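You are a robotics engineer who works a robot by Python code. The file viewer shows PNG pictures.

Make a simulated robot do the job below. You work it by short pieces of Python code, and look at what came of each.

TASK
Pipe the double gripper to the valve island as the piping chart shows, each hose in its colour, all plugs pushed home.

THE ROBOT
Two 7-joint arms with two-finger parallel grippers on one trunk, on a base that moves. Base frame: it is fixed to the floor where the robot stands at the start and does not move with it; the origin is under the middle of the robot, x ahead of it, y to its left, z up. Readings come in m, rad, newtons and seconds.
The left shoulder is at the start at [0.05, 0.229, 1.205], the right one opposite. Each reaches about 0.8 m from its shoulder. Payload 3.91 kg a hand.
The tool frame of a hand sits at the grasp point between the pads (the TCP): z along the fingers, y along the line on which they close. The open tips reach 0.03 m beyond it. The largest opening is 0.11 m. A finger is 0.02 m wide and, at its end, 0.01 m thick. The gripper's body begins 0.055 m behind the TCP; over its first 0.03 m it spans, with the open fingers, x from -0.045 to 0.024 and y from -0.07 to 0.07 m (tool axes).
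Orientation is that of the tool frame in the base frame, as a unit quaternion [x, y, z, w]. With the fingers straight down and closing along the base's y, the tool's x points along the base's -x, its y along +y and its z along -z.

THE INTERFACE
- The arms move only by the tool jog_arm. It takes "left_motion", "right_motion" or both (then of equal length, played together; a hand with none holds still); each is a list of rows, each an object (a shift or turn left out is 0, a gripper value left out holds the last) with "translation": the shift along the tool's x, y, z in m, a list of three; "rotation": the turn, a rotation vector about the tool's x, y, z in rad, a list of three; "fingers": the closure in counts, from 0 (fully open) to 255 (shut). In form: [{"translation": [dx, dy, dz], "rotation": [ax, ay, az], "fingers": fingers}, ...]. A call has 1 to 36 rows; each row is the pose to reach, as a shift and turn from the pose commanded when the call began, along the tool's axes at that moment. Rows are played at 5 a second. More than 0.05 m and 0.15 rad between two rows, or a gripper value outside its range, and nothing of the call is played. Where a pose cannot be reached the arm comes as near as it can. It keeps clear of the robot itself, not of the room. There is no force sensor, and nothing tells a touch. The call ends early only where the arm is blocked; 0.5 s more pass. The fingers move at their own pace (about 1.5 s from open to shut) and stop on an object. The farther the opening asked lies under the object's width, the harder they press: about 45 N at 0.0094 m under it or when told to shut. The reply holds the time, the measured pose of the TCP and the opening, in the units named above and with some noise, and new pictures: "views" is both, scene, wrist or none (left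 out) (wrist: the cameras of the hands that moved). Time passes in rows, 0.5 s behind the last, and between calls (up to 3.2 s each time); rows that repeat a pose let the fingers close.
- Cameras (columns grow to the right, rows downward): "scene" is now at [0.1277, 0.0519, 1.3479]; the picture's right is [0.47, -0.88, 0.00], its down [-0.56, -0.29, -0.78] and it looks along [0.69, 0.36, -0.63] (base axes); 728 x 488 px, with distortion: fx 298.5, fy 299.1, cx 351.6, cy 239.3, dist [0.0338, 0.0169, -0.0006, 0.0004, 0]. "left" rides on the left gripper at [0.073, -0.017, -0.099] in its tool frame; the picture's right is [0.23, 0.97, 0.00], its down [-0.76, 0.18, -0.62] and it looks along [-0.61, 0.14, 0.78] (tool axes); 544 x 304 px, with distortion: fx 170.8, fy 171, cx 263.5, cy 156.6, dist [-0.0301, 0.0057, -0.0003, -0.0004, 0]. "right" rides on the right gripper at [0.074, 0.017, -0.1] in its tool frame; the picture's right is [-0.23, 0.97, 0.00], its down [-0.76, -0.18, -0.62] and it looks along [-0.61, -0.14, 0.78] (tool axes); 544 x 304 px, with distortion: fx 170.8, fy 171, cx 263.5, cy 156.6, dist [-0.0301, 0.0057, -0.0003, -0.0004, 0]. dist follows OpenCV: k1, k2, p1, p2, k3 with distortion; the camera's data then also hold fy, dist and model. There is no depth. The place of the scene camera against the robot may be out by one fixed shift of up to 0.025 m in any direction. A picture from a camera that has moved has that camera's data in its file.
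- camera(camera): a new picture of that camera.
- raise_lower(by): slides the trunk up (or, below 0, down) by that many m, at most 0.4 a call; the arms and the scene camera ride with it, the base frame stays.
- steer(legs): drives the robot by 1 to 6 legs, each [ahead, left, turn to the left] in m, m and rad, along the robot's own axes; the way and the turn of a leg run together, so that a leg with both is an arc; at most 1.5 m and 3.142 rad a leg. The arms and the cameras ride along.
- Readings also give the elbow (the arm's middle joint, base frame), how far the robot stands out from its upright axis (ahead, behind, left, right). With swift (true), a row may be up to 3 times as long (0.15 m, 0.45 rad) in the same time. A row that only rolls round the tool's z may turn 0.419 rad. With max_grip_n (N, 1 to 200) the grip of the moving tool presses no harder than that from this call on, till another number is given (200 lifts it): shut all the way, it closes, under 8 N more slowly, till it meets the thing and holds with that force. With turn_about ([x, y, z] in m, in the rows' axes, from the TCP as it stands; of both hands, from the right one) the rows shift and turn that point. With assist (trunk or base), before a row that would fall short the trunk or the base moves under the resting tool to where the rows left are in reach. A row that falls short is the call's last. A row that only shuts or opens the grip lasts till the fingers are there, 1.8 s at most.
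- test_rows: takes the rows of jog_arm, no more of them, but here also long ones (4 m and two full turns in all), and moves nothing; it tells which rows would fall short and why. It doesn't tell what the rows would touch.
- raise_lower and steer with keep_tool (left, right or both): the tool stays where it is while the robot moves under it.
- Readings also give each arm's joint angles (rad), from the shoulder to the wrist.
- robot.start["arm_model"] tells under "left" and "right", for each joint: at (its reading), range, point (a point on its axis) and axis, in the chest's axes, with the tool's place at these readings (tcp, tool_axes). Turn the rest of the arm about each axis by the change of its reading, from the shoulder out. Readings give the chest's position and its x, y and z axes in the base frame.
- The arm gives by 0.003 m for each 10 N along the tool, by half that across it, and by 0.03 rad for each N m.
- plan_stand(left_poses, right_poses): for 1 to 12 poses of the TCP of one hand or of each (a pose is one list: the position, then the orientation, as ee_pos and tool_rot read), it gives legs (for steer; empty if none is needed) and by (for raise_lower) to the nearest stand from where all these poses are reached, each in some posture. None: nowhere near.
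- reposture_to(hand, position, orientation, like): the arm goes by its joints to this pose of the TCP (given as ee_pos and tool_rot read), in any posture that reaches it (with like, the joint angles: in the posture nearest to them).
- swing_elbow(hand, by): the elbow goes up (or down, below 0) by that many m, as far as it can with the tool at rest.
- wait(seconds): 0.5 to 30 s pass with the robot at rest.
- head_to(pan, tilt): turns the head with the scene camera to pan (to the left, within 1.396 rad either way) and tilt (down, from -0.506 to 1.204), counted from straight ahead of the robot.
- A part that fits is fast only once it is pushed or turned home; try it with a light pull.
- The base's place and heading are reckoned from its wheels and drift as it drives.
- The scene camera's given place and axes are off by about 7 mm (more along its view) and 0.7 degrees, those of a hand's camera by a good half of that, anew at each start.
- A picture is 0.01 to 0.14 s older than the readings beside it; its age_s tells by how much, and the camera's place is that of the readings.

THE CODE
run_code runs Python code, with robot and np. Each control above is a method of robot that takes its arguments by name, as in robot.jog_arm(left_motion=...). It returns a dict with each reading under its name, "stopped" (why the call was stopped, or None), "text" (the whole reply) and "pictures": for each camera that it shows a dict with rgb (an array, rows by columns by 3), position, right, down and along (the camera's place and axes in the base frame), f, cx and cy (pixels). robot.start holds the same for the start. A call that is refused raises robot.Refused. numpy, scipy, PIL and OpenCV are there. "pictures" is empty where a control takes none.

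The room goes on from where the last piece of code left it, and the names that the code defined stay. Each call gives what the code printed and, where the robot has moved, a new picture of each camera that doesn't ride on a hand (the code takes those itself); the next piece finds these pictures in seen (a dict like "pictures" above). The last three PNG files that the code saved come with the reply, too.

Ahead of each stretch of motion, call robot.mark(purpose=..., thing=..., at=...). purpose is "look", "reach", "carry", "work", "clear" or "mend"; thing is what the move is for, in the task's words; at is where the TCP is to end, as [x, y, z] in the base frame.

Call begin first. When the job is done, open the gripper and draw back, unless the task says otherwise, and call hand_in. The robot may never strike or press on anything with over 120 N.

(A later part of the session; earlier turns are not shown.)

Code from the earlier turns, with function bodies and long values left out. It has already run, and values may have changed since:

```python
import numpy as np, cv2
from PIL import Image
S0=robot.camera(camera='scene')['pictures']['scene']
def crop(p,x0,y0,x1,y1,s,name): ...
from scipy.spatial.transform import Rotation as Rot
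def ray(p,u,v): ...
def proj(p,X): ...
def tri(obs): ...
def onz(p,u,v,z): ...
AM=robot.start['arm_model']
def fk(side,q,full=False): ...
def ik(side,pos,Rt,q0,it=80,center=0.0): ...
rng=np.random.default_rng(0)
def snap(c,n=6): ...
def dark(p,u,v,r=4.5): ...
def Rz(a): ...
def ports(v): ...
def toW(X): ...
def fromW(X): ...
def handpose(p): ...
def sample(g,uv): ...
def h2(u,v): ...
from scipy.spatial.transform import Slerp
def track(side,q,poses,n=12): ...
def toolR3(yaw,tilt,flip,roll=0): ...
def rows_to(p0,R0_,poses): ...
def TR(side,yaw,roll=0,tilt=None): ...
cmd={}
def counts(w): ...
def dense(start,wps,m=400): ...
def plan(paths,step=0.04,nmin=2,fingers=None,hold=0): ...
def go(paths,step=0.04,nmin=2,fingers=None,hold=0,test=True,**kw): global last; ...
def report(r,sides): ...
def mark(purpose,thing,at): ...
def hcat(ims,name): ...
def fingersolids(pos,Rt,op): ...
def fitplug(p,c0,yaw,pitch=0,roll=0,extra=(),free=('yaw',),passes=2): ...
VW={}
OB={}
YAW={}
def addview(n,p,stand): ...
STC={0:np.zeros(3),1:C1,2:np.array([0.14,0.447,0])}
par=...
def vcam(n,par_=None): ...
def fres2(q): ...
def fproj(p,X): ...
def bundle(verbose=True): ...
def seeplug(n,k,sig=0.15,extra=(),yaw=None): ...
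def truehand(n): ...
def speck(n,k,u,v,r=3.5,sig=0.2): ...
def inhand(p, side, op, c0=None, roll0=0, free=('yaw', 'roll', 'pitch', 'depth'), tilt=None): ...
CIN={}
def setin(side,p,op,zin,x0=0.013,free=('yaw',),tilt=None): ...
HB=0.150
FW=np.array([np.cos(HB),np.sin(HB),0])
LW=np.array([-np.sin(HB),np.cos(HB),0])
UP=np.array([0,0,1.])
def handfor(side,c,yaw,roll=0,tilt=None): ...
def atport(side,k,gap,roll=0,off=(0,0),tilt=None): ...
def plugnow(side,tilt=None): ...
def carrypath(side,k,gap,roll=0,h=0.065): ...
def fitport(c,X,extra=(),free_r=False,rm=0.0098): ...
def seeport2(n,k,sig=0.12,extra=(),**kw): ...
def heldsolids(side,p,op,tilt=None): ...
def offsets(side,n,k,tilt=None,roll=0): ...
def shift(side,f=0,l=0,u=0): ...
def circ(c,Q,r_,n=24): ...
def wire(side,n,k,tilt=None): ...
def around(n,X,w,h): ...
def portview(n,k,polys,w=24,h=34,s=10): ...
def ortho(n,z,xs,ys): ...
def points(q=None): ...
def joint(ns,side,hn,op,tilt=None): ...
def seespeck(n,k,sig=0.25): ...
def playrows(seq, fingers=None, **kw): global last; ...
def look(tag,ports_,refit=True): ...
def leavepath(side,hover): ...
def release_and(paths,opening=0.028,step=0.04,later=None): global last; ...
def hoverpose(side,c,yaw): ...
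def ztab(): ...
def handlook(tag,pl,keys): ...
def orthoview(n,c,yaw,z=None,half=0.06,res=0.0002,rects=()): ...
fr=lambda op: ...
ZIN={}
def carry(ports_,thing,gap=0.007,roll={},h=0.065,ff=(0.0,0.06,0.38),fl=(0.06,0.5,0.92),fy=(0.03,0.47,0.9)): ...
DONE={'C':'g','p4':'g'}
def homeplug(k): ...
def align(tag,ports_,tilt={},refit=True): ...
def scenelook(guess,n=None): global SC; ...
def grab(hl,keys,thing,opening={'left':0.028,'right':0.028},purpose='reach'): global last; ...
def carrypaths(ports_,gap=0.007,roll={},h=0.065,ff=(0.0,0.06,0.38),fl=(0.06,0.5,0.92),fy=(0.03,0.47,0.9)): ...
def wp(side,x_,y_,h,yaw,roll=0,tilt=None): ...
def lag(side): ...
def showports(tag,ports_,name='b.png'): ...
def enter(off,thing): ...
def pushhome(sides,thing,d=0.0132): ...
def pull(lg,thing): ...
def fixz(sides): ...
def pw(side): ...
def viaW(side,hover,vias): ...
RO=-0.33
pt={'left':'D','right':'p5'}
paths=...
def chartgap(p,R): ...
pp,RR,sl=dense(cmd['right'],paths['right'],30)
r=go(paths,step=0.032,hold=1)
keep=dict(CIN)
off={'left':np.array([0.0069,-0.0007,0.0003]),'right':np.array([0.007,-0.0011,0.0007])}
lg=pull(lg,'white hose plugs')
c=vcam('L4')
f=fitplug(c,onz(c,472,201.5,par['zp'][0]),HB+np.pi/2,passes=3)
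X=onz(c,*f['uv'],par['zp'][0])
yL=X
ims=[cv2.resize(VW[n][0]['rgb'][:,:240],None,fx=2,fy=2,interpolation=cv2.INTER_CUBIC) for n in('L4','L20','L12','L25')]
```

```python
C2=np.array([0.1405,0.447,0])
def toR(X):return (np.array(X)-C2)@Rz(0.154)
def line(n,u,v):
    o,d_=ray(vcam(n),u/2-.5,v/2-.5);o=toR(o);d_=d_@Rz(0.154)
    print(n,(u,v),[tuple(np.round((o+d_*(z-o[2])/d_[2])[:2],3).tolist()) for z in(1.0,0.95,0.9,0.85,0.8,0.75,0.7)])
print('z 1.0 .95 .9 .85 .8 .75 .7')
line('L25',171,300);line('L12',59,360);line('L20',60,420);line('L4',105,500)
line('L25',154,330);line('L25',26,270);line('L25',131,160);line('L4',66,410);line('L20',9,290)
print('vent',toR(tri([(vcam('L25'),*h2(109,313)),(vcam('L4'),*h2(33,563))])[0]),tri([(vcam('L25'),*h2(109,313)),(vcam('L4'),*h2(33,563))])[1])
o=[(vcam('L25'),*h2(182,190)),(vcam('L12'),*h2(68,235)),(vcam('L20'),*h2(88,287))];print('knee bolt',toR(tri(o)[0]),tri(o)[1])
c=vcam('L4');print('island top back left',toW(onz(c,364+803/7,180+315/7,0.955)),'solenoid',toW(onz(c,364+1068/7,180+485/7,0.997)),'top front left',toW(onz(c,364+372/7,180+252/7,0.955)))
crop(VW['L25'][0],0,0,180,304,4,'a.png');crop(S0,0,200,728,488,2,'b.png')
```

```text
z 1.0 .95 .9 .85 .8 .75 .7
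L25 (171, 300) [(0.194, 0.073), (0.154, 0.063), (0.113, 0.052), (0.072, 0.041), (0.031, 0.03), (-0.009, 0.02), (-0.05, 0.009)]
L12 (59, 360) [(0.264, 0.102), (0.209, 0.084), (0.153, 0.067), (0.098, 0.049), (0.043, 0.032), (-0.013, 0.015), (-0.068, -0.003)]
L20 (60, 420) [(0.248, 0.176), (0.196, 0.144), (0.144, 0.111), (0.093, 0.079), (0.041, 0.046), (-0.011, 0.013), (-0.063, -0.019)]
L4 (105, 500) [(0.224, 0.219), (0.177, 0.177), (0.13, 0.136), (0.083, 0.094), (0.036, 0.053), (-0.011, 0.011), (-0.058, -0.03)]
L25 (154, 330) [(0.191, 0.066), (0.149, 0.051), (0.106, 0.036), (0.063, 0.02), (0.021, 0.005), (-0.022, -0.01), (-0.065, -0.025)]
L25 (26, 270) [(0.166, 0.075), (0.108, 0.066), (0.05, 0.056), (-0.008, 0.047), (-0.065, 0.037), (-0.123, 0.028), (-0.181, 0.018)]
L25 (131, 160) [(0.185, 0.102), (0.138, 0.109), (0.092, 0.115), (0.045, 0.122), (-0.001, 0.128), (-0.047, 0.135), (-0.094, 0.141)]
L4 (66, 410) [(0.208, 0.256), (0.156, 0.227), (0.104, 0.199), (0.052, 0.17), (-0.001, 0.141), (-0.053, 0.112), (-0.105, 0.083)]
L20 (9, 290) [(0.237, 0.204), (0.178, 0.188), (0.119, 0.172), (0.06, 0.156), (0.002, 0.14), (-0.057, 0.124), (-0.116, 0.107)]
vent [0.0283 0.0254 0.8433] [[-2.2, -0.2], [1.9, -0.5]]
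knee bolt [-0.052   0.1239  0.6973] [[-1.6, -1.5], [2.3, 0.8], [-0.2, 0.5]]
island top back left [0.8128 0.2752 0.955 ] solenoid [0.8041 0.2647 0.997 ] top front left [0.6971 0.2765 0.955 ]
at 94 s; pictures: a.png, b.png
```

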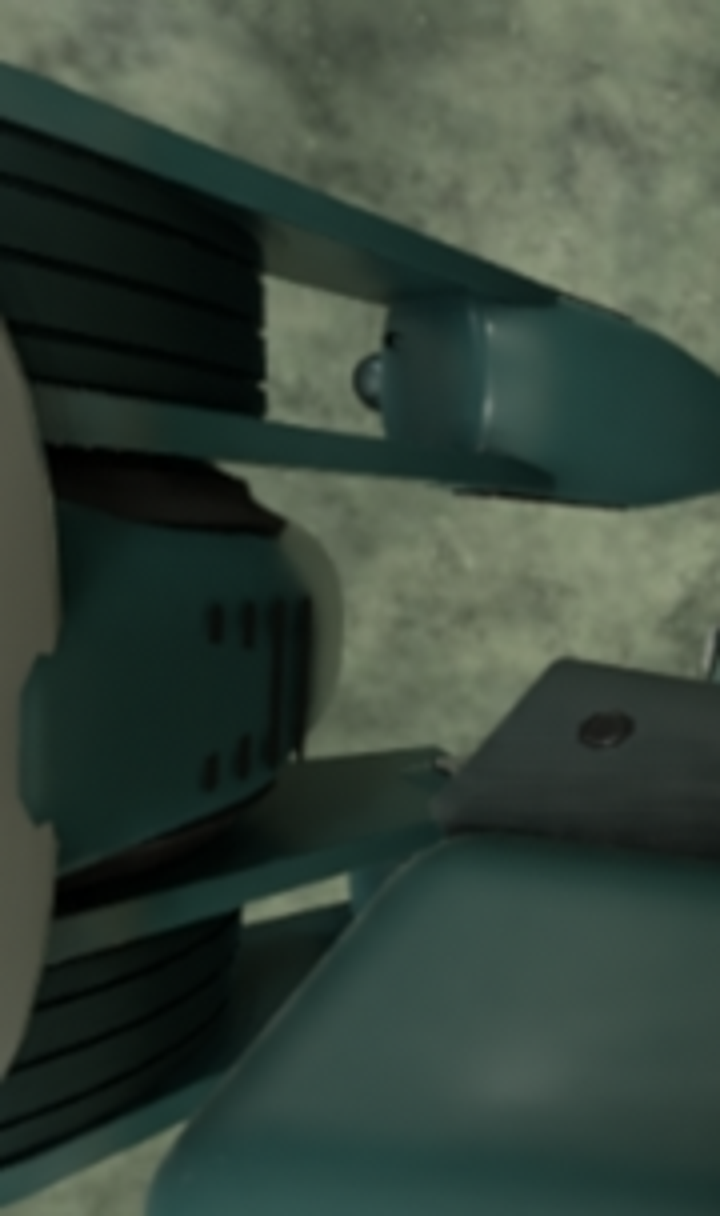

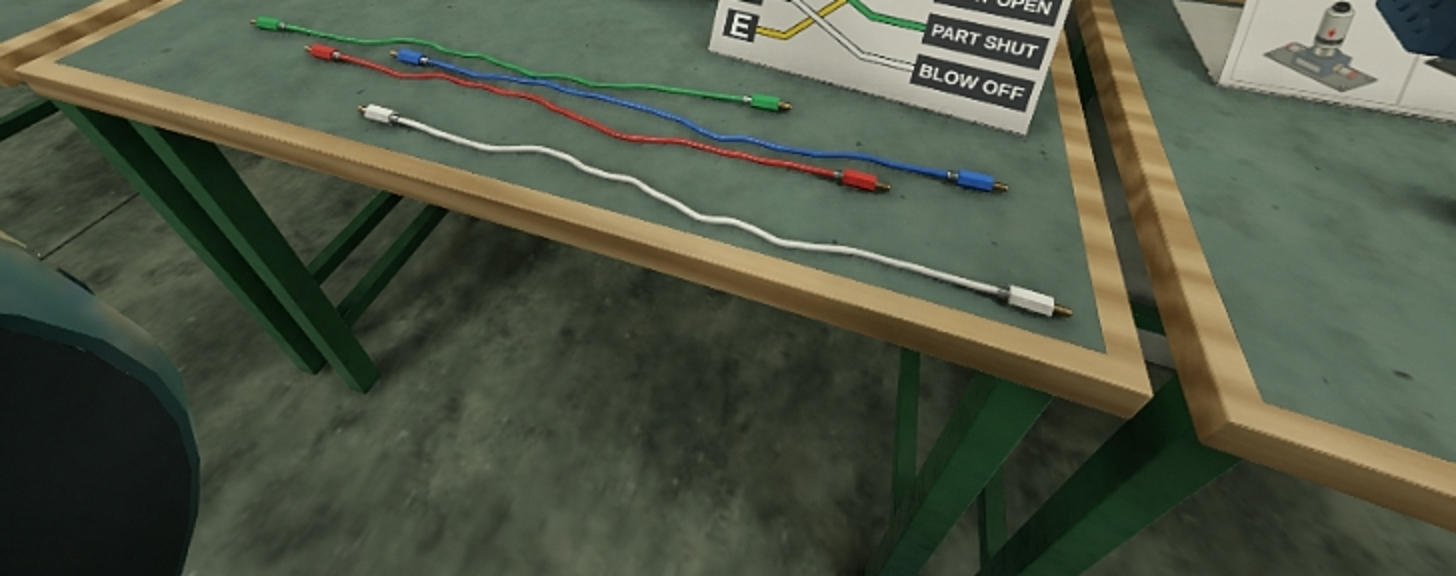

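```python
def handpts(op):
    o=[]
    for sg in(-1,1):
        for t,zs in((0.010,(0.03,0.005)),(0.017,(0.005,-0.055))):
            for z_ in zs:
                for x_ in(-.01,.01):o.append((x_,sg*(op/2+t),z_))
    nf=len(o)
    for x_ in(-.045,.024):
        for y_ in np.linspace(-.072,.072,9):
            for z_ in(-.055,-.085):o.append((x_,y_,z_))
    for x_ in(-.06,.035):
        for y_ in np.linspace(-.075,.075,9):o.append((x_,y_,-.12))
    for a in(-.022,.022):
        for b in(-.022,.022):
            for c_ in(-.015,.03):o.append((.073+a,-.017+b,-.099-c_))
    return np.array(o),nf
def ytemp(cW,head,th,op,a0=0,b0=0,clear=0.002):
    R=toolR3(head,th,1);f=np.array([np.cos(head),np.sin(head),0]);l=np.array([-np.sin(head),np.cos(head),0])
    corner=np.r_[(cW+f*a0+l*b0)[:2],ztab()+clear];return corner-R@np.array([-0.01,0,0.03]),R
cW=toW(yL)
for hd,thd in((-45,45),(-45,50),(-52,50),(-55,55),(-40,42),(-35,40)):
    h=np.radians(hd);op=0.044;p,R=ytemp(cW,h,np.radians(thd),op);H_,nf=handpts(op);X=p+H_@R.T
    isl=np.linalg.norm(np.maximum(0,np.maximum(np.array([0.697,0.066,0.88])-X,X-np.array([0.815,0.277,1.0]))),axis=1).min()
    wr=p-R[:,2]*0.19
    q,e=ik('left',p-[0.196,0.10,1.19],R,[1.6,0.5,-2.0,0.9,1.3,-0.9,-2.4],center=0.02)
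    print(hd,thd,'finger max x %.3f body max x %.3f body min z %.3f island %.3f'%(X[:nf,0].max(),X[nf:,0].max(),X[nf:,2].min(),isl),'wrist dist %.3f'%np.linalg.norm(wr-[0.246,0.329,1.19]),np.round(q,2),round(e,4),np.round(fk('left',q,True)[2][3]+[0.196,0.10,1.19],2))
```

```text
-45 45 finger max x 0.938 body max x 0.930 body min z 0.917 island 0.011 wrist dist 0.578 [ 1.11  0.48 -1.03  0.81  1.57 -0.86 -2.98] 0.2736 [0.5  0.46 1.07]
-45 50 finger max x 0.937 body max x 0.925 body min z 0.909 island 0.008 wrist dist 0.573 [ 1.04  0.49 -0.92  0.85  1.57 -0.82 -2.98] 0.2931 [0.49 0.46 1.06]
-52 50 finger max x 0.938 body max x 0.935 body min z 0.909 island 0.013 wrist dist 0.589 [ 1.05  0.41 -0.77  0.68  1.58 -0.98 -2.98] 0.366 [0.5  0.44 1.06]
-55 55 finger max x 0.938 body max x 0.935 body min z 0.901 island 0.021 wrist dist 0.596 [ 1.02  0.37 -0.61  0.6   1.59 -1.03 -2.98] 0.4204 [0.51 0.43 1.05]
-40 42 finger max x 0.937 body max x 0.931 body min z 0.921 island 0.004 wrist dist 0.572 [ 1.18  0.5  -1.22  0.86  1.57 -0.8  -2.98] 0.2109 [0.51 0.46 1.09]
-35 40 finger max x 0.936 body max x 0.933 body min z 0.924 island 0.009 wrist dist 0.567 [ 1.26  0.52 -1.4   0.9   1.57 -0.74 -2.98] 0.1516 [0.51 0.47 1.11]
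at 94 s; pictures: none, as the robot has not moved
```

```python
rgL=np.array(AM['left']['range'])
def sols(side,p,R,n=25):
    rg=np.array(AM[side]['range']);out=[]
    for i in range(n):
        q,e=ik(side,p,R,rng.uniform(rg[:,0],rg[:,1])*0.8,it=60)
        if e<1e-3:out.append(q)
    return out
for hd,thd,d_,s_,yawb in((-42,46,0.12,0.10,0),(-42,46,0.12,0.22,0),(-35,42,0.12,0.22,0)):
    p,R=ytemp(cW,np.radians(hd),np.radians(thd),0.044);base=np.array([0.076+d_,s_,1.19])
    S_=sols('left',p-base,R,40);print(hd,thd,d_,s_,len(S_))
    for q in sorted(S_,key=lambda q:(q[5]>0,q[6])):
        if q[1]<1.57 and q[2]<0:print('   ',np.round(q,2),'elbow',np.round(fk('left',q,True)[2][3]+base,2))
```

```text
-42 46 0.12 0.1 30
    [ 1.56  0.47 -2.23  0.86  2.84 -0.46  2.06] elbow [0.53 0.46 1.18]
    [ 1.56  0.47 -2.23  0.86  2.84 -0.46  2.06] elbow [0.53 0.46 1.18]
    [ 0.88  0.18 -0.1   0.86  0.77 -1.17  2.29] elbow [0.49 0.38 1.01]
    [ 0.91  0.31 -0.41  0.86  1.03 -1.06  2.39] elbow [0.49 0.42 1.02]
    [ 0.92  0.32 -0.43  0.86  1.05 -1.05  2.4 ] elbow [0.49 0.42 1.02]
    [ 1.31  0.55 -1.57  0.86  2.   -0.62  2.42] elbow [0.51 0.47 1.12]
    [ 1.6   0.45 -2.33  0.86 -0.14  0.45 -1.17] elbow [0.53 0.45 1.18]
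    [ 0.9   0.27 -0.31  0.86 -2.19  1.1  -0.78] elbow [0.49 0.41 1.02]
    [ 0.91  0.31 -0.39  0.87 -2.13  1.07 -0.76] elbow [0.49 0.41 1.02]
    [ 0.92  0.32 -0.43  0.86 -2.09  1.05 -0.74] elbow [0.49 0.42 1.02]
    [ 0.92  0.33 -0.46  0.86 -2.07  1.04 -0.74] elbow [0.49 0.42 1.03]
    [ 1.31  0.55 -1.57  0.86 -1.14  0.62 -0.72] elbow [0.51 0.47 1.12]
    [ 0.98  0.41 -0.69  0.86 -1.89  0.95 -0.69] elbow [0.49 0.44 1.04]
    [ 1.26  0.55 -1.45  0.86 -1.26  0.66 -0.69] elbow [0.51 0.47 1.11]
    [ 1.18  0.53 -1.27  0.86 -1.42  0.73 -0.67] elbow [0.5  0.47 1.09]
    [ 1.05  0.47 -0.92  0.86 -1.71  0.86 -0.67] elbow [0.5  0.46 1.06]
    [ 1.17  0.53 -1.23  0.86 -1.45  0.74 -0.66] elbow [0.5  0.47 1.09]
    [ 1.1   0.5  -1.07  0.86 -1.59  0.8  -0.66] elbow [0.5  0.46 1.07]
-42 46 0.12 0.22 19
    [ 0.87 -0.06 -0.08  0.88  0.52 -1.11  2.44] elbow [0.5  0.43 1.01]
    [ 0.97  0.2  -0.69  0.88  0.99 -0.92  2.68] elbow [0.51 0.5  1.03]
    [ 0.99  0.21 -0.74  0.88  1.02 -0.9   2.69] elbow [0.51 0.5  1.03]
    [ 1.06  0.27 -0.95  0.88  1.18 -0.82  2.75] elbow [0.52 0.52 1.05]
    [ 1.6   0.24 -2.32  0.88 -0.41  0.31 -0.77] elbow [0.55 0.51 1.18]
    [ 1.59  0.24 -2.29  0.88 -0.46  0.31 -0.74] elbow [0.55 0.51 1.18]
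    [ 1.57  0.26 -2.23  0.88 -0.59  0.33 -0.66] elbow [0.55 0.51 1.18]
    [ 0.89  0.03 -0.28  0.88 -2.47  1.06 -0.61] elbow [0.5  0.45 1.01]
    [ 0.89  0.05 -0.33  0.88 -2.43  1.05 -0.6 ] elbow [0.5  0.46 1.01]
    [ 1.53  0.29 -2.11  0.88 -0.8   0.36 -0.55] elbow [0.55 0.52 1.17]
    [ 0.94  0.15 -0.56  0.88 -2.25  0.97 -0.5 ] elbow [0.5  0.48 1.02]
    [ 0.97  0.19 -0.66  0.88 -2.18  0.93 -0.47] elbow [0.51 0.49 1.03]
    [ 1.38  0.34 -1.75  0.88 -1.29  0.49 -0.36] elbow [0.54 0.53 1.13]
-35 42 0.12 0.22 16
    [ 1.69  0.13 -2.55  0.9   2.8  -0.26  2.61] elbow [0.55 0.48 1.21]
    [ 1.69  0.13 -2.55  0.9   2.8  -0.26  2.61] elbow [0.55 0.48 1.21]
    [ 0.9   0.01 -0.32  0.9   0.53 -1.09  2.74] elbow [0.5  0.45 1.01]
    [ 1.05  0.23 -0.91  0.9   0.97 -0.9   2.98] elbow [0.52 0.5  1.05]
    [ 0.89 -0.   -0.29  0.9  -2.63  1.09 -0.42] elbow [0.5  0.44 1.01]
    [ 0.9   0.03 -0.36  0.91 -2.58  1.07 -0.39] elbow [0.5  0.45 1.01]
    [ 0.97  0.15 -0.65  0.9  -2.36  0.99 -0.26] elbow [0.51 0.48 1.03]
    [ 1.13  0.28 -1.12  0.9  -2.03  0.82 -0.1 ] elbow [0.52 0.52 1.07]
    [ 1.25  0.31 -1.39  0.9  -1.83  0.71 -0.04] elbow [0.53 0.53 1.1 ]
    [ 1.29  0.32 -1.5   0.9  -1.75  0.66 -0.03] elbow [0.54 0.53 1.11]
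    [ 1.31  0.32 -1.55  0.9  -1.72  0.64 -0.02] elbow [0.54 0.53 1.11]
    [ 1.33  0.32 -1.58  0.9  -1.69  0.63 -0.02] elbow [0.54 0.53 1.12]
at 94 s; pictures: none, as the robot has not moved
```

```python
def Fp(x_,y_,h,hd,thd,base):
    R=toolR3(np.radians(hd),np.radians(thd),1);return np.array([x_,y_,0.887+h])-R[:,2]*0.028-base,R
B3=np.array([0.196,0.10,1.19]);B2=np.array([0.076,0.0,1.19])
p,R=Fp(0.68,0.33,0.20,-42,46,B2);qw,e=ik('left',p,R,[1.75,0.8,-2.0,1.4,-1.2,0.8,-0.7]);print('wait',qw,e)
q0=np.array(last['left_joint angles']);qa,e=ik('left',*Fp(0.60,0.20,0.15,0,32,B2),q0);print(qa)
for f in np.linspace(0,1,7):
    p_,R_=fk('left',qa+f*(qw-qa));print('   ',p_+B2,R_[:,2])
q=track('left',qw,[('grasp',*Fp(.905,.298,0,-42,46,B3)),('out1',*Fp(.80,.44,0.08,-45,46,B3)),('out2',*Fp(.60,.56,0.33,-50,52,B3)),('out3',*Fp(.54,.50,0.52,-55,60,B3))])
q=track('left',q,[('high',*Fp(.47,.20,0.60,-65,62,B2)),('over',*Fp(.46,-.10,0.60,-75,62,B2)),('lay1',*Fp(.43,.10,0.45,-85,55,B2)),('lay2',*Fp(.40,.33,0.18,-90,48,B2)),('lay3',*Fp(.39,.40,0.0,-90,46,B2))])
R=toolR3(np.pi/2,np.radians(22),0);R2_=toolR3(0,np.radians(22),0,-0.15)
q=track('left',q,[('N',np.array([.39,.40,.887])-R[:,2]*.028-B2,R),('E',np.array([.685,.09,.921])-R2_[:,2]*.028-B2,R2_)])
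```

```text
wait [ 1.9056  1.1261 -1.8871  1.435  -1.011   0.8714 -0.5992] 2.3198159348218225e-05
[ 2.0491  0.8393 -2.0434  2.0088  1.2737 -1.1192 -1.8904]
    [0.5852 0.2    1.0607] [ 0.5299 -0.     -0.848 ]
    [0.6644 0.197  1.1246] [ 0.8212 -0.1722 -0.5441]
    [0.7013 0.1978 1.1887] [ 0.9083 -0.3477 -0.2328]
    [0.7053 0.2011 1.223 ] [ 0.8438 -0.5319 -0.0711]
    [0.695  0.2163 1.2134] [ 0.7288 -0.6718 -0.1328]
    [0.6826 0.2599 1.1667] [ 0.6301 -0.6763 -0.3816]
    [0.665  0.3435 1.1065] [ 0.5346 -0.4813 -0.6946]
left grasp [ 1.26  0.56 -1.47  0.89 -1.25  0.65 -0.69] err 0.0000 margin 0.75 elbow [0.31 0.38 1.12]
left out1 [ 1.2   1.11 -1.26  1.35 -1.2   0.87 -0.77] err 0.0000 margin 0.93 elbow [0.2  0.5  1.15]
left out2 [ 1.4   1.67 -0.89  1.54 -0.84  1.5  -0.83] err 0.0000 margin 0.51 elbow [0.04 0.54 1.22]
left out3 [ 1.97  1.33 -0.75  1.38 -0.92  1.88 -0.33] err 0.0000 margin 0.12 elbow [0.13 0.53 1.25]
left high [ 2.24  0.91 -1.07  1.36 -0.87  1.57 -0.16] err 0.0000 margin 0.16 elbow [0.2  0.46 1.34]
left over [ 2.25  0.29 -1.11  1.3  -1.04  1.2   0.07] err 0.0000 margin 0.49 elbow [0.28 0.3  1.4 ]
left lay1 [ 1.88  0.95 -0.99  1.85 -0.78  1.36 -0.26] err 0.0000 margin 0.65 elbow [0.23 0.47 1.27]
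left lay2 [ 1.27  1.72 -1.23  1.93 -0.69  1.42 -1.4 ] err 0.0000 margin 0.47 elbow [0.03 0.54 1.22]
left lay3 [ 0.87  1.62 -1.4   1.63 -0.69  1.2  -1.96] err 0.0000 margin 0.60 elbow [0.05 0.54 1.21]
left N [ 0.85  1.39 -1.19  2.26 -2.12  1.69 -0.69] err 0.0000 margin 0.25 elbow [0.11 0.53 1.16]
left E [ 1.45  0.46 -1.61  1.39 -1.9   1.12 -2.11] err 0.0000 margin 0.27 elbow [0.33 0.35 1.17]
at 94 s; pictures: none, as the robot has not moved
```

```python
def Fw(x_,y_,h,hd,thd):
    R=toolR3(HB+np.radians(hd),np.radians(thd),1);return fromW([x_,y_,par['zp'][0]+h])-R[:,2]*0.028,R
pL,RL=cmd['left'];pR,RR_=cmd['right']
park=(fromW([0.41,-0.47,1.07]),TR('right',HB-1.45))
sl=Slerp([0,1],Rot.from_matrix([RR_,park[1]]))
paths={'left':[(pL-FW*0.012+UP*0.03,RL),Fw(0.60,0.20,0.15,0,32)],
       'right':[(pR-FW*0.012+UP*0.03+LW*0.008,RR_),(fromW([0.56,-0.16,1.03]),sl(0.2).as_matrix()),(fromW([0.46,-0.36,1.07]),sl(0.7).as_matrix()),park]}
pp,RRs,_=dense(cmd['right'],paths['right'],30);g=min(chartgap(a,b) for a,b in zip(pp,RRs.as_matrix()));print('chart gap',g);assert g>0.012
mark('clear','white hose',paths['left'][-1][0])
rows,ends=plan(paths,0.04)
for k in rows:rows[k]=[{'fingers':counts(0.024)}]+rows[k]
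rows['left_motion'][7]['fingers']=counts(0.046);rows['right_motion'][7]['fingers']=counts(0.03)
print(robot.test_rows(**rows)['text'])
r=robot.jog_arm(**rows);last=r;cmd.update(ends);report(r,['left','right'])
La=snap('left');addview('L30',La,2)
w=Fw(0.68,0.33,0.20,-42,46)
mark('reach','yellow hose',w[0])
r=robot.reposture_to(hand='left',position=w[0].tolist(),orientation=Rot.from_matrix(w[1]).as_quat().tolist(),like=qw.tolist());last=r;cmd['left']=w;report(r,['left','right'])
addview('L31',snap('left'),2);addview('R31',snap('right'),2)
crop(La,0,0,544,304,2,'a.png');crop(VW['L31'][0],0,0,544,304,2,'b.png')
```

```text
chart gap 0.023271491388062976
every row is in reach
t 98.4 stopped None chest z 1.1892
  left pos [0.6125 0.7226 1.0587] err mm [ 0.  -0.4 -1.7] rot err [ 0.006 -0.     0.002] open 0.0467 q [ 2.02  0.85 -2.01  2.01  1.26 -1.14 -1.9 ]
  right pos [0.544  0.0327 1.069 ] err mm [ 1.2 -1.2 -1. ] rot err [-0.003  0.005  0.001] open 0.0305 q [ 1.9   1.58 -1.7   2.13 -1.83  1.9  -1.22]
t 102.0 stopped None chest z 1.1896
  left pos [0.669  0.8766 1.1069] err mm [-0.3 -0.5  0.8] rot err [ 0.002  0.002 -0.002] open 0.0467 q [ 1.86  1.13 -1.82  1.43 -1.04  0.9  -0.6 ]
  right pos [0.5439 0.0328 1.0693] err mm [ 1.1 -1.1 -0.7] rot err [-0.003  0.005  0.004] open 0.0305 q [ 1.9   1.58 -1.7   2.13 -1.83  1.9  -1.22]
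at 102 s; pictures: scene, a.png, b.png
```

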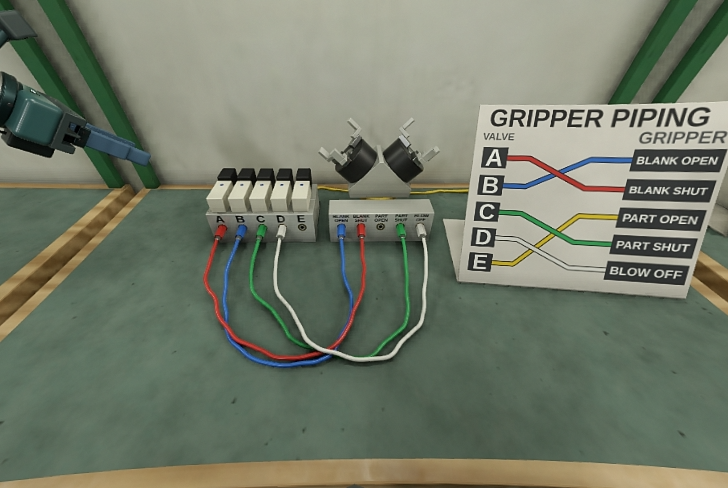

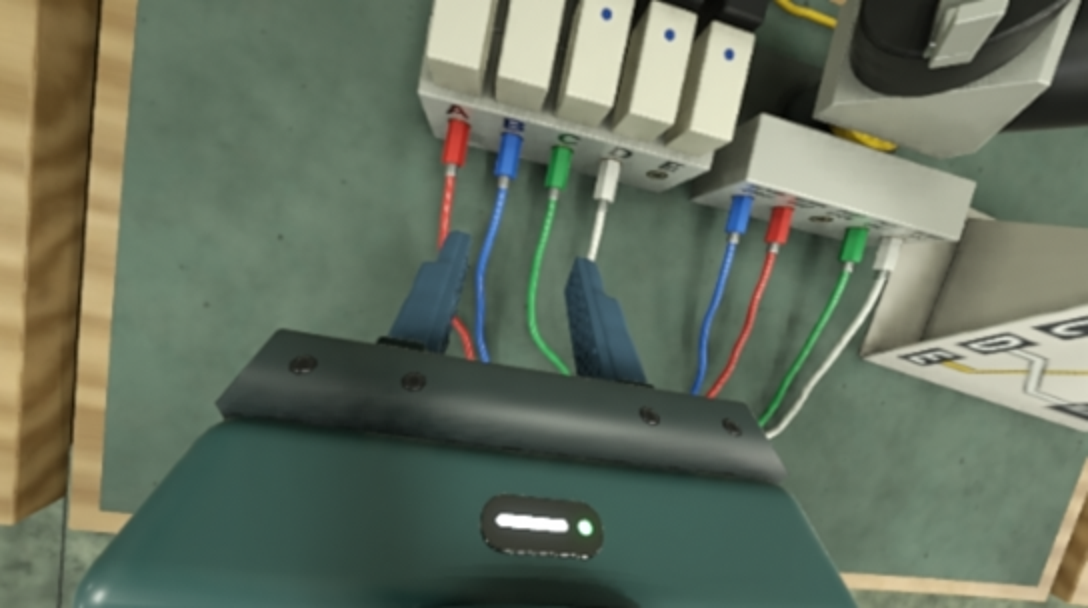

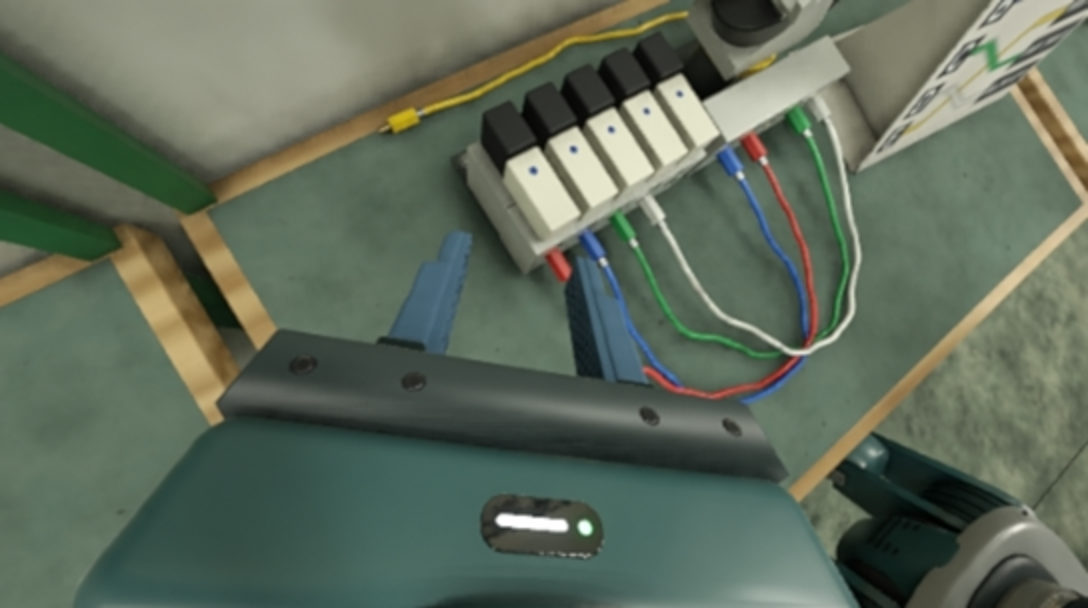

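```python
c=vcam('L31');f=fitplug(c,yL,HB+np.pi/2,passes=3);X=onz(c,*f['uv'],par['zp'][0]);print(toW(X),f['yaw']-HB,f['rms'])
crop(c,170,20,370,150,7,'a.png')
xs=np.arange(0.68,0.98,0.0005);ys=np.arange(0.56,-0.05,-0.0005)
im=ortho('L31',ztab(),xs,ys).clip(0,255).astype(np.uint8).copy()
for x_ in np.arange(0.7,0.98,0.02):cv2.line(im,(int((x_-.68)/.0005),0),(int((x_-.68)/.0005),15),(255,0,0),1);cv2.putText(im,'%d'%round(x_*100),(int((x_-.68)/.0005)-10,30),0,0.45,(255,255,255),1)
for y_ in np.arange(0.0,0.56,0.05):cv2.putText(im,'-%d'%round(y_*100),(0,int((.56-y_)/.0005)+4),0,0.45,(255,255,255),1)
Image.fromarray(im).save('b.png')
```

```text
[0.9068 0.2993 0.8867] 1.546605523185733 3.1314702435083825
at 102 s; pictures: a.png, b.png
```

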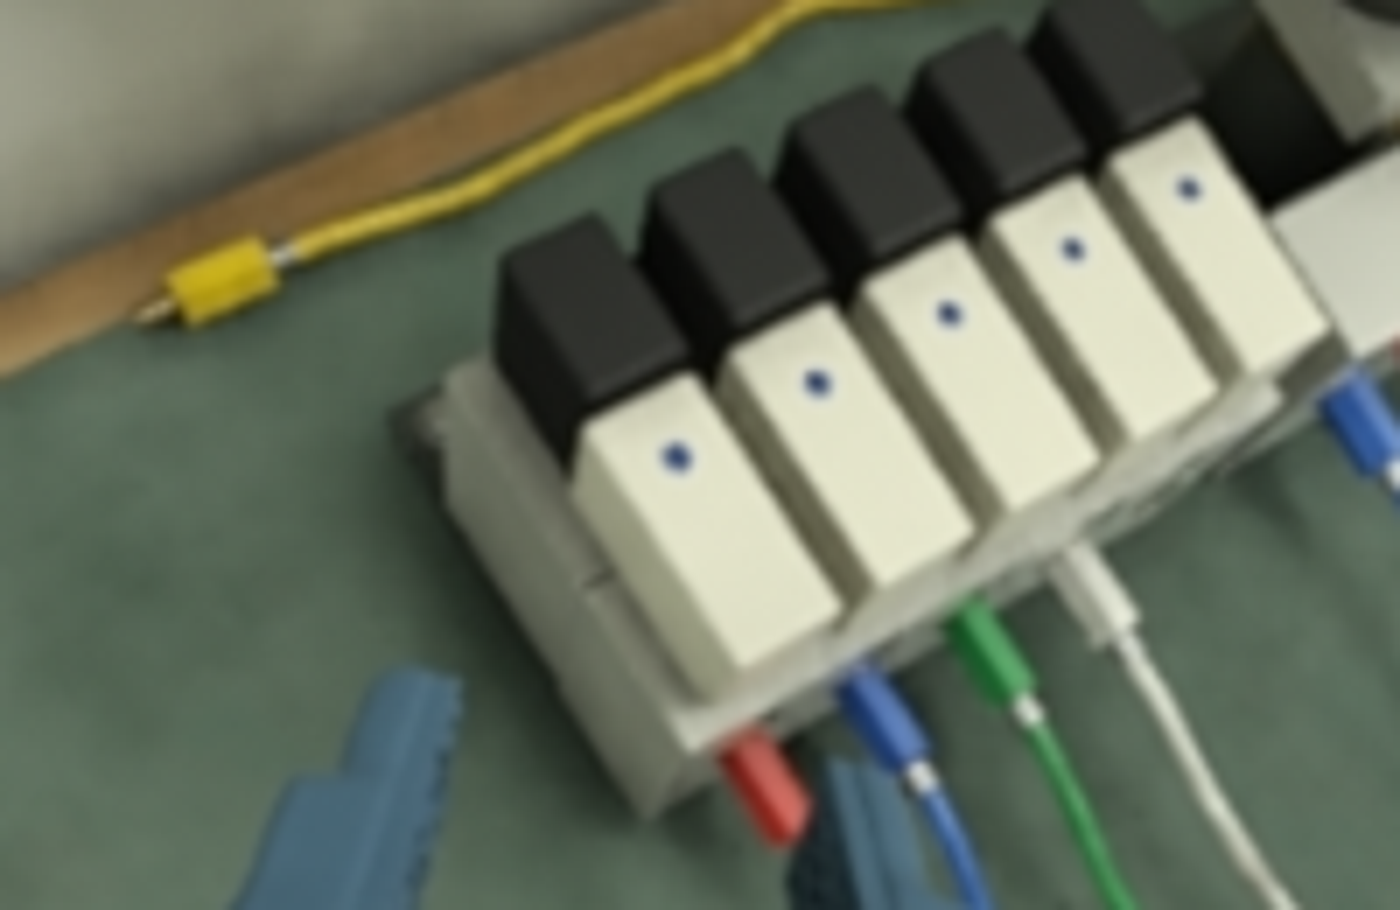

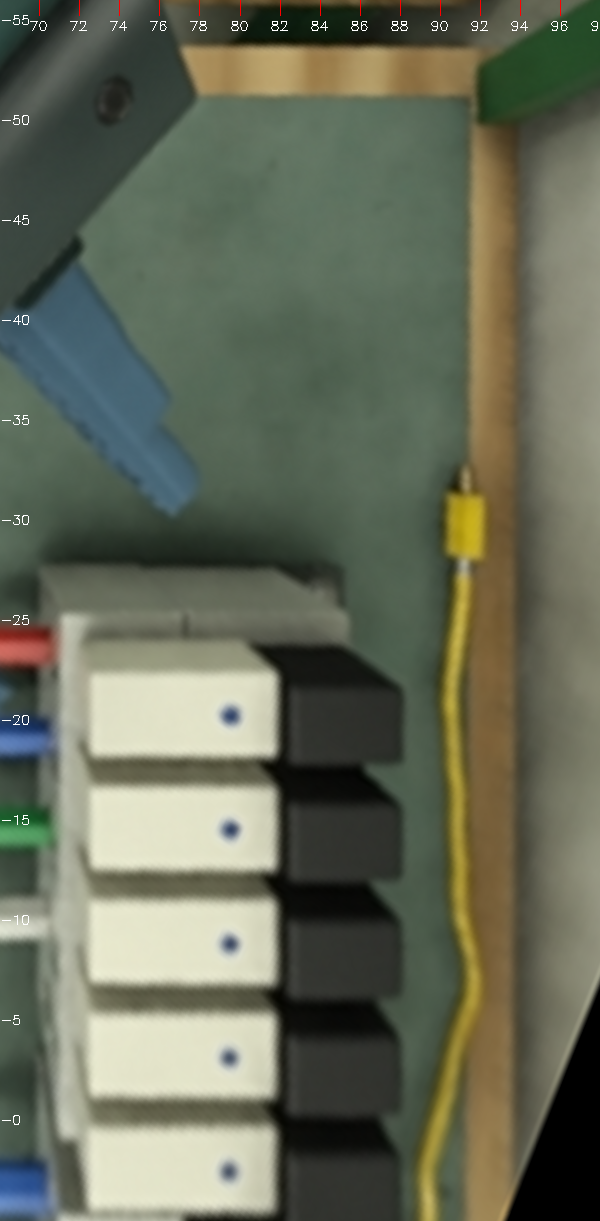

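```python
mark('reach','yellow hose',cmd['left'][0]+FW*0.12+LW*0.10)
before={s_:handpose(snap(s_,1)) for s_ in cmd}
r=robot.steer(legs=[[0.12,0.10,0]]);last=r;print(r['text'])
STAND=3;STC[3]=np.array([*r['chest position'][:2],0])
for s_ in cmd:
    n=s_[0].upper()+'32';addview(n,snap(s_),3);a=handpose(VW[n][0]);b=before[s_]
    Q=a[1]@b[1].T;cmd[s_]=(a[0]+Q@(cmd[s_][0]-b[0])*0.5,a[1])
addview('S32',snap('scene'),3);crop(VW['L32'][0],0,0,544,304,2,'a.png')
def wallpatch(n,xw,ys,zs):
    Y,Z=np.meshgrid(ys,zs);X=fromW(np.c_[np.full(Y.size,xw),Y.ravel(),Z.ravel()]);c=vcam(n)
    uv=fproj(c,X).reshape(Y.shape+(2,));g=sample(c['rgb'].astype(float).mean(2),uv)
    return (cv2.GaussianBlur(g,(0,0),2)-cv2.GaussianBlur(g,(0,0),7))[10:-10,10:-10]
for a_,b_ in(('L31','S4'),('L31','L4'),('L32','L31')):
    o=[]
    for xw in np.arange(0.93,0.975,0.005):
        ys=np.arange(0.33,0.48,0.0015);zs=np.arange(0.92,1.03,0.0015)
        o.append(round(np.corrcoef(wallpatch(a_,xw,ys,zs).ravel(),wallpatch(b_,xw,ys,zs).ravel())[0,1],2))
    print(a_,b_,[float(v) for v in o])
```

```text
t: 108.1
left_ee_pos: [0.7646, 0.9918, 1.1062]
left_tool_rot: [0.882, -0.265, 0.373, 0.112]
left_opening: 0.0467
left_joint angles: [1.855, 1.133, -1.815, 1.431, -1.038, 0.897, -0.597]
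left_elbow: [0.3523, 1.085, 1.2276]
right_ee_pos: [0.642, 0.1474, 1.0701]
right_tool_rot: [0.592, 0.783, -0.117, 0.151]
right_opening: 0.0305
right_joint angles: [1.899, 1.581, -1.698, 2.131, -1.833, 1.895, -1.223]
right_elbow: [0.389, 0.0398, 1.1918]
trunk travel left (down, up): [-0.409, 0.094]
robot x, y, heading: [0.2397, 0.5597, 0.158]
stands out: [0.632, 0.295, 0.562, 0.6]
chest position: [0.2373, 0.5601, 1.1897]
chest axes: [[0.9877, 0.1563, 0.0], [-0.1563, 0.9877, 0.0], [0.0, 0.0, 1.0]]
head pan, tilt: [0.0, 0.721]
stopped in leg 1: the robot was blocked (the scanner: something stands in the base's way); the commanded pose is now the measured one
L31 S4 [-0.07, -0.1, -0.13, -0.15, -0.16, -0.16, -0.14, -0.13, -0.13]
L31 L4 [0.04, 0.06, 0.07, 0.07, 0.07, 0.07, 0.06, 0.05, 0.03]
L32 L31 [-0.35, -0.3, -0.22, -0.17, -0.13, -0.12, -0.13, -0.16, -0.18]
at 108 s; pictures: scene, a.png
```

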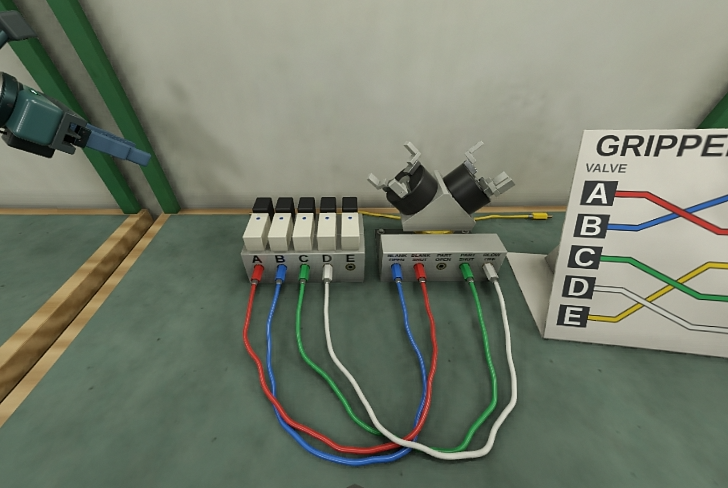

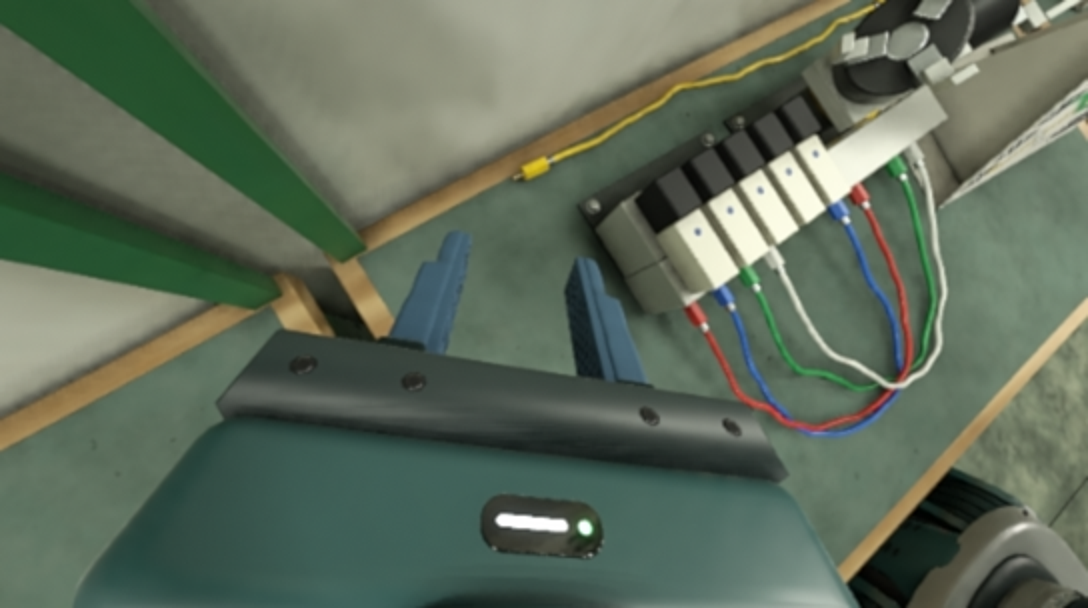

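```python
def points(q=None):
    q=q or par;o=ports(q['ports'])
    for k in q:
        if len(k)>=2 and k[0] in'wrbgy' and k[1] in'LR':o[k]=np.r_[q[k],q['zp'][0]]
        if k.startswith('x_'):o[k]=np.r_[q[k][:2],q['zt'][0]]
        if k.startswith('d_'):o[k]=q[k]
    return o
def dot(n,k,u,v,r=3.0,sig=0.2):
    p=VW[n][0];q=dict(p);q['rgb']=np.repeat(p['rgb'][...,0:1],3,2);o=dark(q,u,v,r);OB[n][k]=(*o,sig);return o
for i,k in enumerate('ABCDE'):
    a=dot('L31','d_'+k,*h2(*[(533,171),(573,149),(611,129),(646,111),(679,94)][i]))
    b=dot('S4','d_'+k,*h2(*[(447,383),(488,383),(527,383),(566,383),(606,382)][i]),r=2.3)
    par['d_'+k]=tri([(vcam('L31'),*a),(vcam('S4'),*b)])[0]
    dot('L32','d_'+k,*h2(*[(697,232),(730,211),(761,190),(789,172),(816,154)][i]))
for k,uv in zip('CDE',[(607,14),(669,35),(729,54)]):dot('L30','d_'+k,*h2(*uv),r=4)
for k,uv in zip('AB',[(946,501),(927,557)]):dot('L4','d_'+k,*h2(*uv),r=4)
par['yL']=X[:2].copy();YAW['yL']={}
for n in('L4','L31'):seeplug(n,'yL',0.15,yaw=HB+1.546)
for n,ks in(('L30',['E','p3']),):
    for k in ks:seeport2(n,k,rm=.0105,sig=0.25)
par['st2']=np.zeros(3)
bundle(verbose=False)
for k in'ABCDE':dot('S32','d_'+k,*proj(vcam('S32'),points()['d_'+k])[0],r=2.6)
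for k in('E','p3'):seeport2('S32',k,rm=.0105,sig=0.15)
f=fitplug(vcam('L32'),points()['yL'],HB+1.546,passes=3);OB['L32']['yL']=(*f['uv'],0.15);print(f['yaw']-HB)
sd=bundle();print(par['st2'],sd['st2']);P=points();print(P['yL'],toW(P['yL']),sd['yL'],toW(P['A']),toW(P['E']))
xs=np.arange(0.78,0.98,0.00025);ys=np.arange(0.42,0.2,-0.00025)
im=ortho('L32',ztab(),xs,ys).clip(0,255).astype(np.uint8).copy()
for x_ in np.arange(0.8,0.98,0.01):cv2.line(im,(int((x_-.78)/.00025),0),(int((x_-.78)/.00025),15),(255,0,0),1);cv2.putText(im,'%d'%round(x_*100),(int((x_-.78)/.00025)-10,30),0,0.45,(255,255,255),1)
Image.fromarray(im).save('b.png');crop(VW['L32'][0],130,60,330,180,7,'a.png')
```

```text
L30 E dl,dz mm [ 0.25 -0.35] 8.6 []
L30 p3 dl,dz mm [1.88 0.6 ] 7.8 []
S32 E dl,dz mm [-0.42 -0.01] 13.7 []
S32 p3 dl,dz mm [-0.66  0.25] 5.1 []
1.5359340206655092
chi2 218.20040947912634 dof 418
 out R0 wL [-1.0488  0.2359]
 out R0 bL [-0.7267  0.2106]
left [ 0.0032  0.0009 -0.0099  0.0003  0.003  -0.0001] sd [0.0002 0.0004 0.0005 0.0011 0.0006 0.0009]
right [-0.0024 -0.0016  0.0092  0.0011 -0.0131  0.0034] sd [0.0002 0.0005 0.0005 0.0013 0.0009 0.0007]
ports [0.7289 0.7142 0.1519 0.7652 0.4766 0.1517 0.04   0.9208] sd [0.0006 0.0006 0.0019 0.0007 0.0007 0.0021 0.     0.0006]
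zp [0.8862] sd [0.0006]
[ 0.001  -0.0007  0.0028] [0.0007 0.0013 0.0016]
[0.9143 0.8711 0.8862] [0.9062 0.2998 0.8862] [0.0007 0.0007] [0.6991 0.2534 0.9208] [0.6986 0.0933 0.9208]
at 108 s; pictures: b.png, a.png
```

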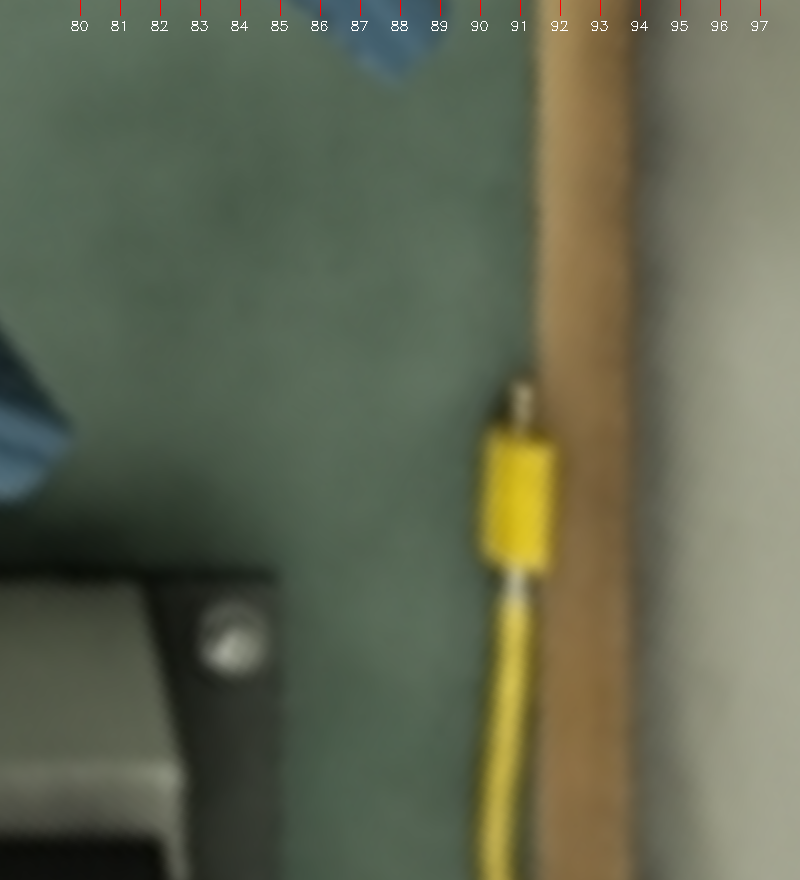

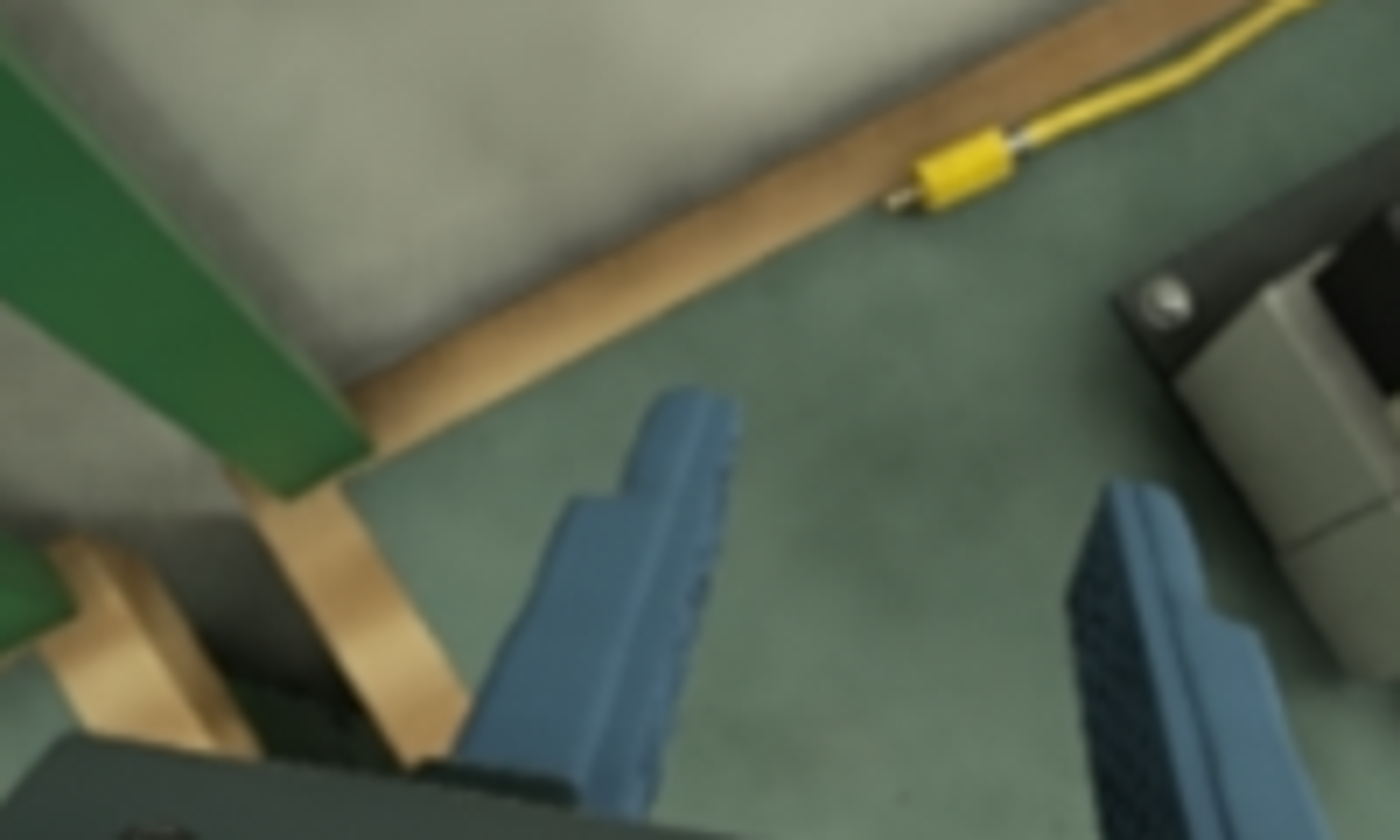

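```python
HB=0.1517;FW=np.array([np.cos(HB),np.sin(HB),0]);LW=np.array([-np.sin(HB),np.cos(HB),0])
HD=np.radians(-44);THY=np.radians(46);OPY=0.041
def ygrasp(c,clear=0.0025):
    R=toolR3(HB+HD,THY,1);corner=np.r_[(c-FW*0.0008)[:2],ztab()+clear];return corner-R@np.array([-0.01,0,0.03]),R
def gaps(p,R,op):
    H_,nf=handpts(op);X=toW(p+H_@R.T)
    isl=np.linalg.norm(np.maximum(0,np.maximum(np.array([0.697,0.066,0.87])-X,X-np.array([0.815,0.277,0.957]))),axis=1).min()
    val=np.linalg.norm(np.maximum(0,np.maximum(np.array([0.70,0.07,0.87])-X,X-np.array([0.808,0.268,1.0]))),axis=1).min()
    return round(0.939-X[:nf,0].max(),4),round(0.939-X[nf:,0].max(),4),round(min(isl,val),4)
g=ygrasp(P['yL']);hd_=np.array([np.cos(HB+HD),np.sin(HB+HD),0])
path=[(g[0]-hd_*0.045+UP*0.10,g[1]),(g[0]+UP*0.03-FW*0.003,g[1])]
pp,RRs,_=dense(cmd['left'],path,12);print([gaps(a,b,OPY) for a,b in zip(pp,RRs.as_matrix())],gaps(*g,OPY))
print(robot.test_rows(left_motion=rows_to(*cmd['left'],path+[g]))['text'])
mark('reach','yellow hose plug',path[-1][0])
r=go({'left':path},step=0.028,fingers={'left':counts(OPY)})
addview('L33',snap('left'),3);hp=handpose(VW['L33'][0])
f=fitplug(vcam('L33'),P['yL'],HB+1.54,extra=fingersolids(*hp,r['left_opening']));X=onz(vcam('L33'),*f['uv'],par['zp'][0]);print((X-P['yL'])*1000,f['yaw']-HB,(hp[0]-cmd['left'][0])*1000)
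crop(VW['L33'][0],0,0,544,304,2,'a.png')
```

```text
[(np.float64(0.12), np.float64(0.1302), np.float64(0.1602)), (np.float64(0.1062), np.float64(0.1159), np.float64(0.141)), (np.float64(0.093), np.float64(0.1023), np.float64(0.1217)), (np.float64(0.0806), np.float64(0.0894), np.float64(0.103)), (np.float64(0.0688), np.float64(0.0773), np.float64(0.0862)), (np.float64(0.0577), np.float64(0.0659), np.float64(0.0725)), (np.float64(0.0473), np.float64(0.0553), np.float64(0.0637)), (np.float64(0.0375), np.float64(0.0455), np.float64(0.0568)), (np.float64(0.0284), np.float64(0.0363), np.float64(0.0515)), (np.float64(0.02), np.float64(0.028), np.float64(0.0415)), (np.float64(0.0123), np.float64(0.0203), np.float64(0.0231)), (np.float64(0.0053), np.float64(0.0133), np.float64(0.0185))] (np.float64(0.0023), np.float64(0.0103), np.float64(0.0156))
every row is in reach
t 110.8 stopped None chest z 1.1897
  left pos [0.8978 0.8794 0.9393] err mm [-0.8  0.4 -0.2] rot err [-0.    -0.001  0.002] open 0.0405 q [ 1.42  0.55 -1.71  0.85 -0.96  0.65 -0.8 ]
[ 0.6626 -1.0575  0.    ] 1.565380966562492 [-0.8152 -1.3525  0.1407]
at 111 s; pictures: scene, a.png
```

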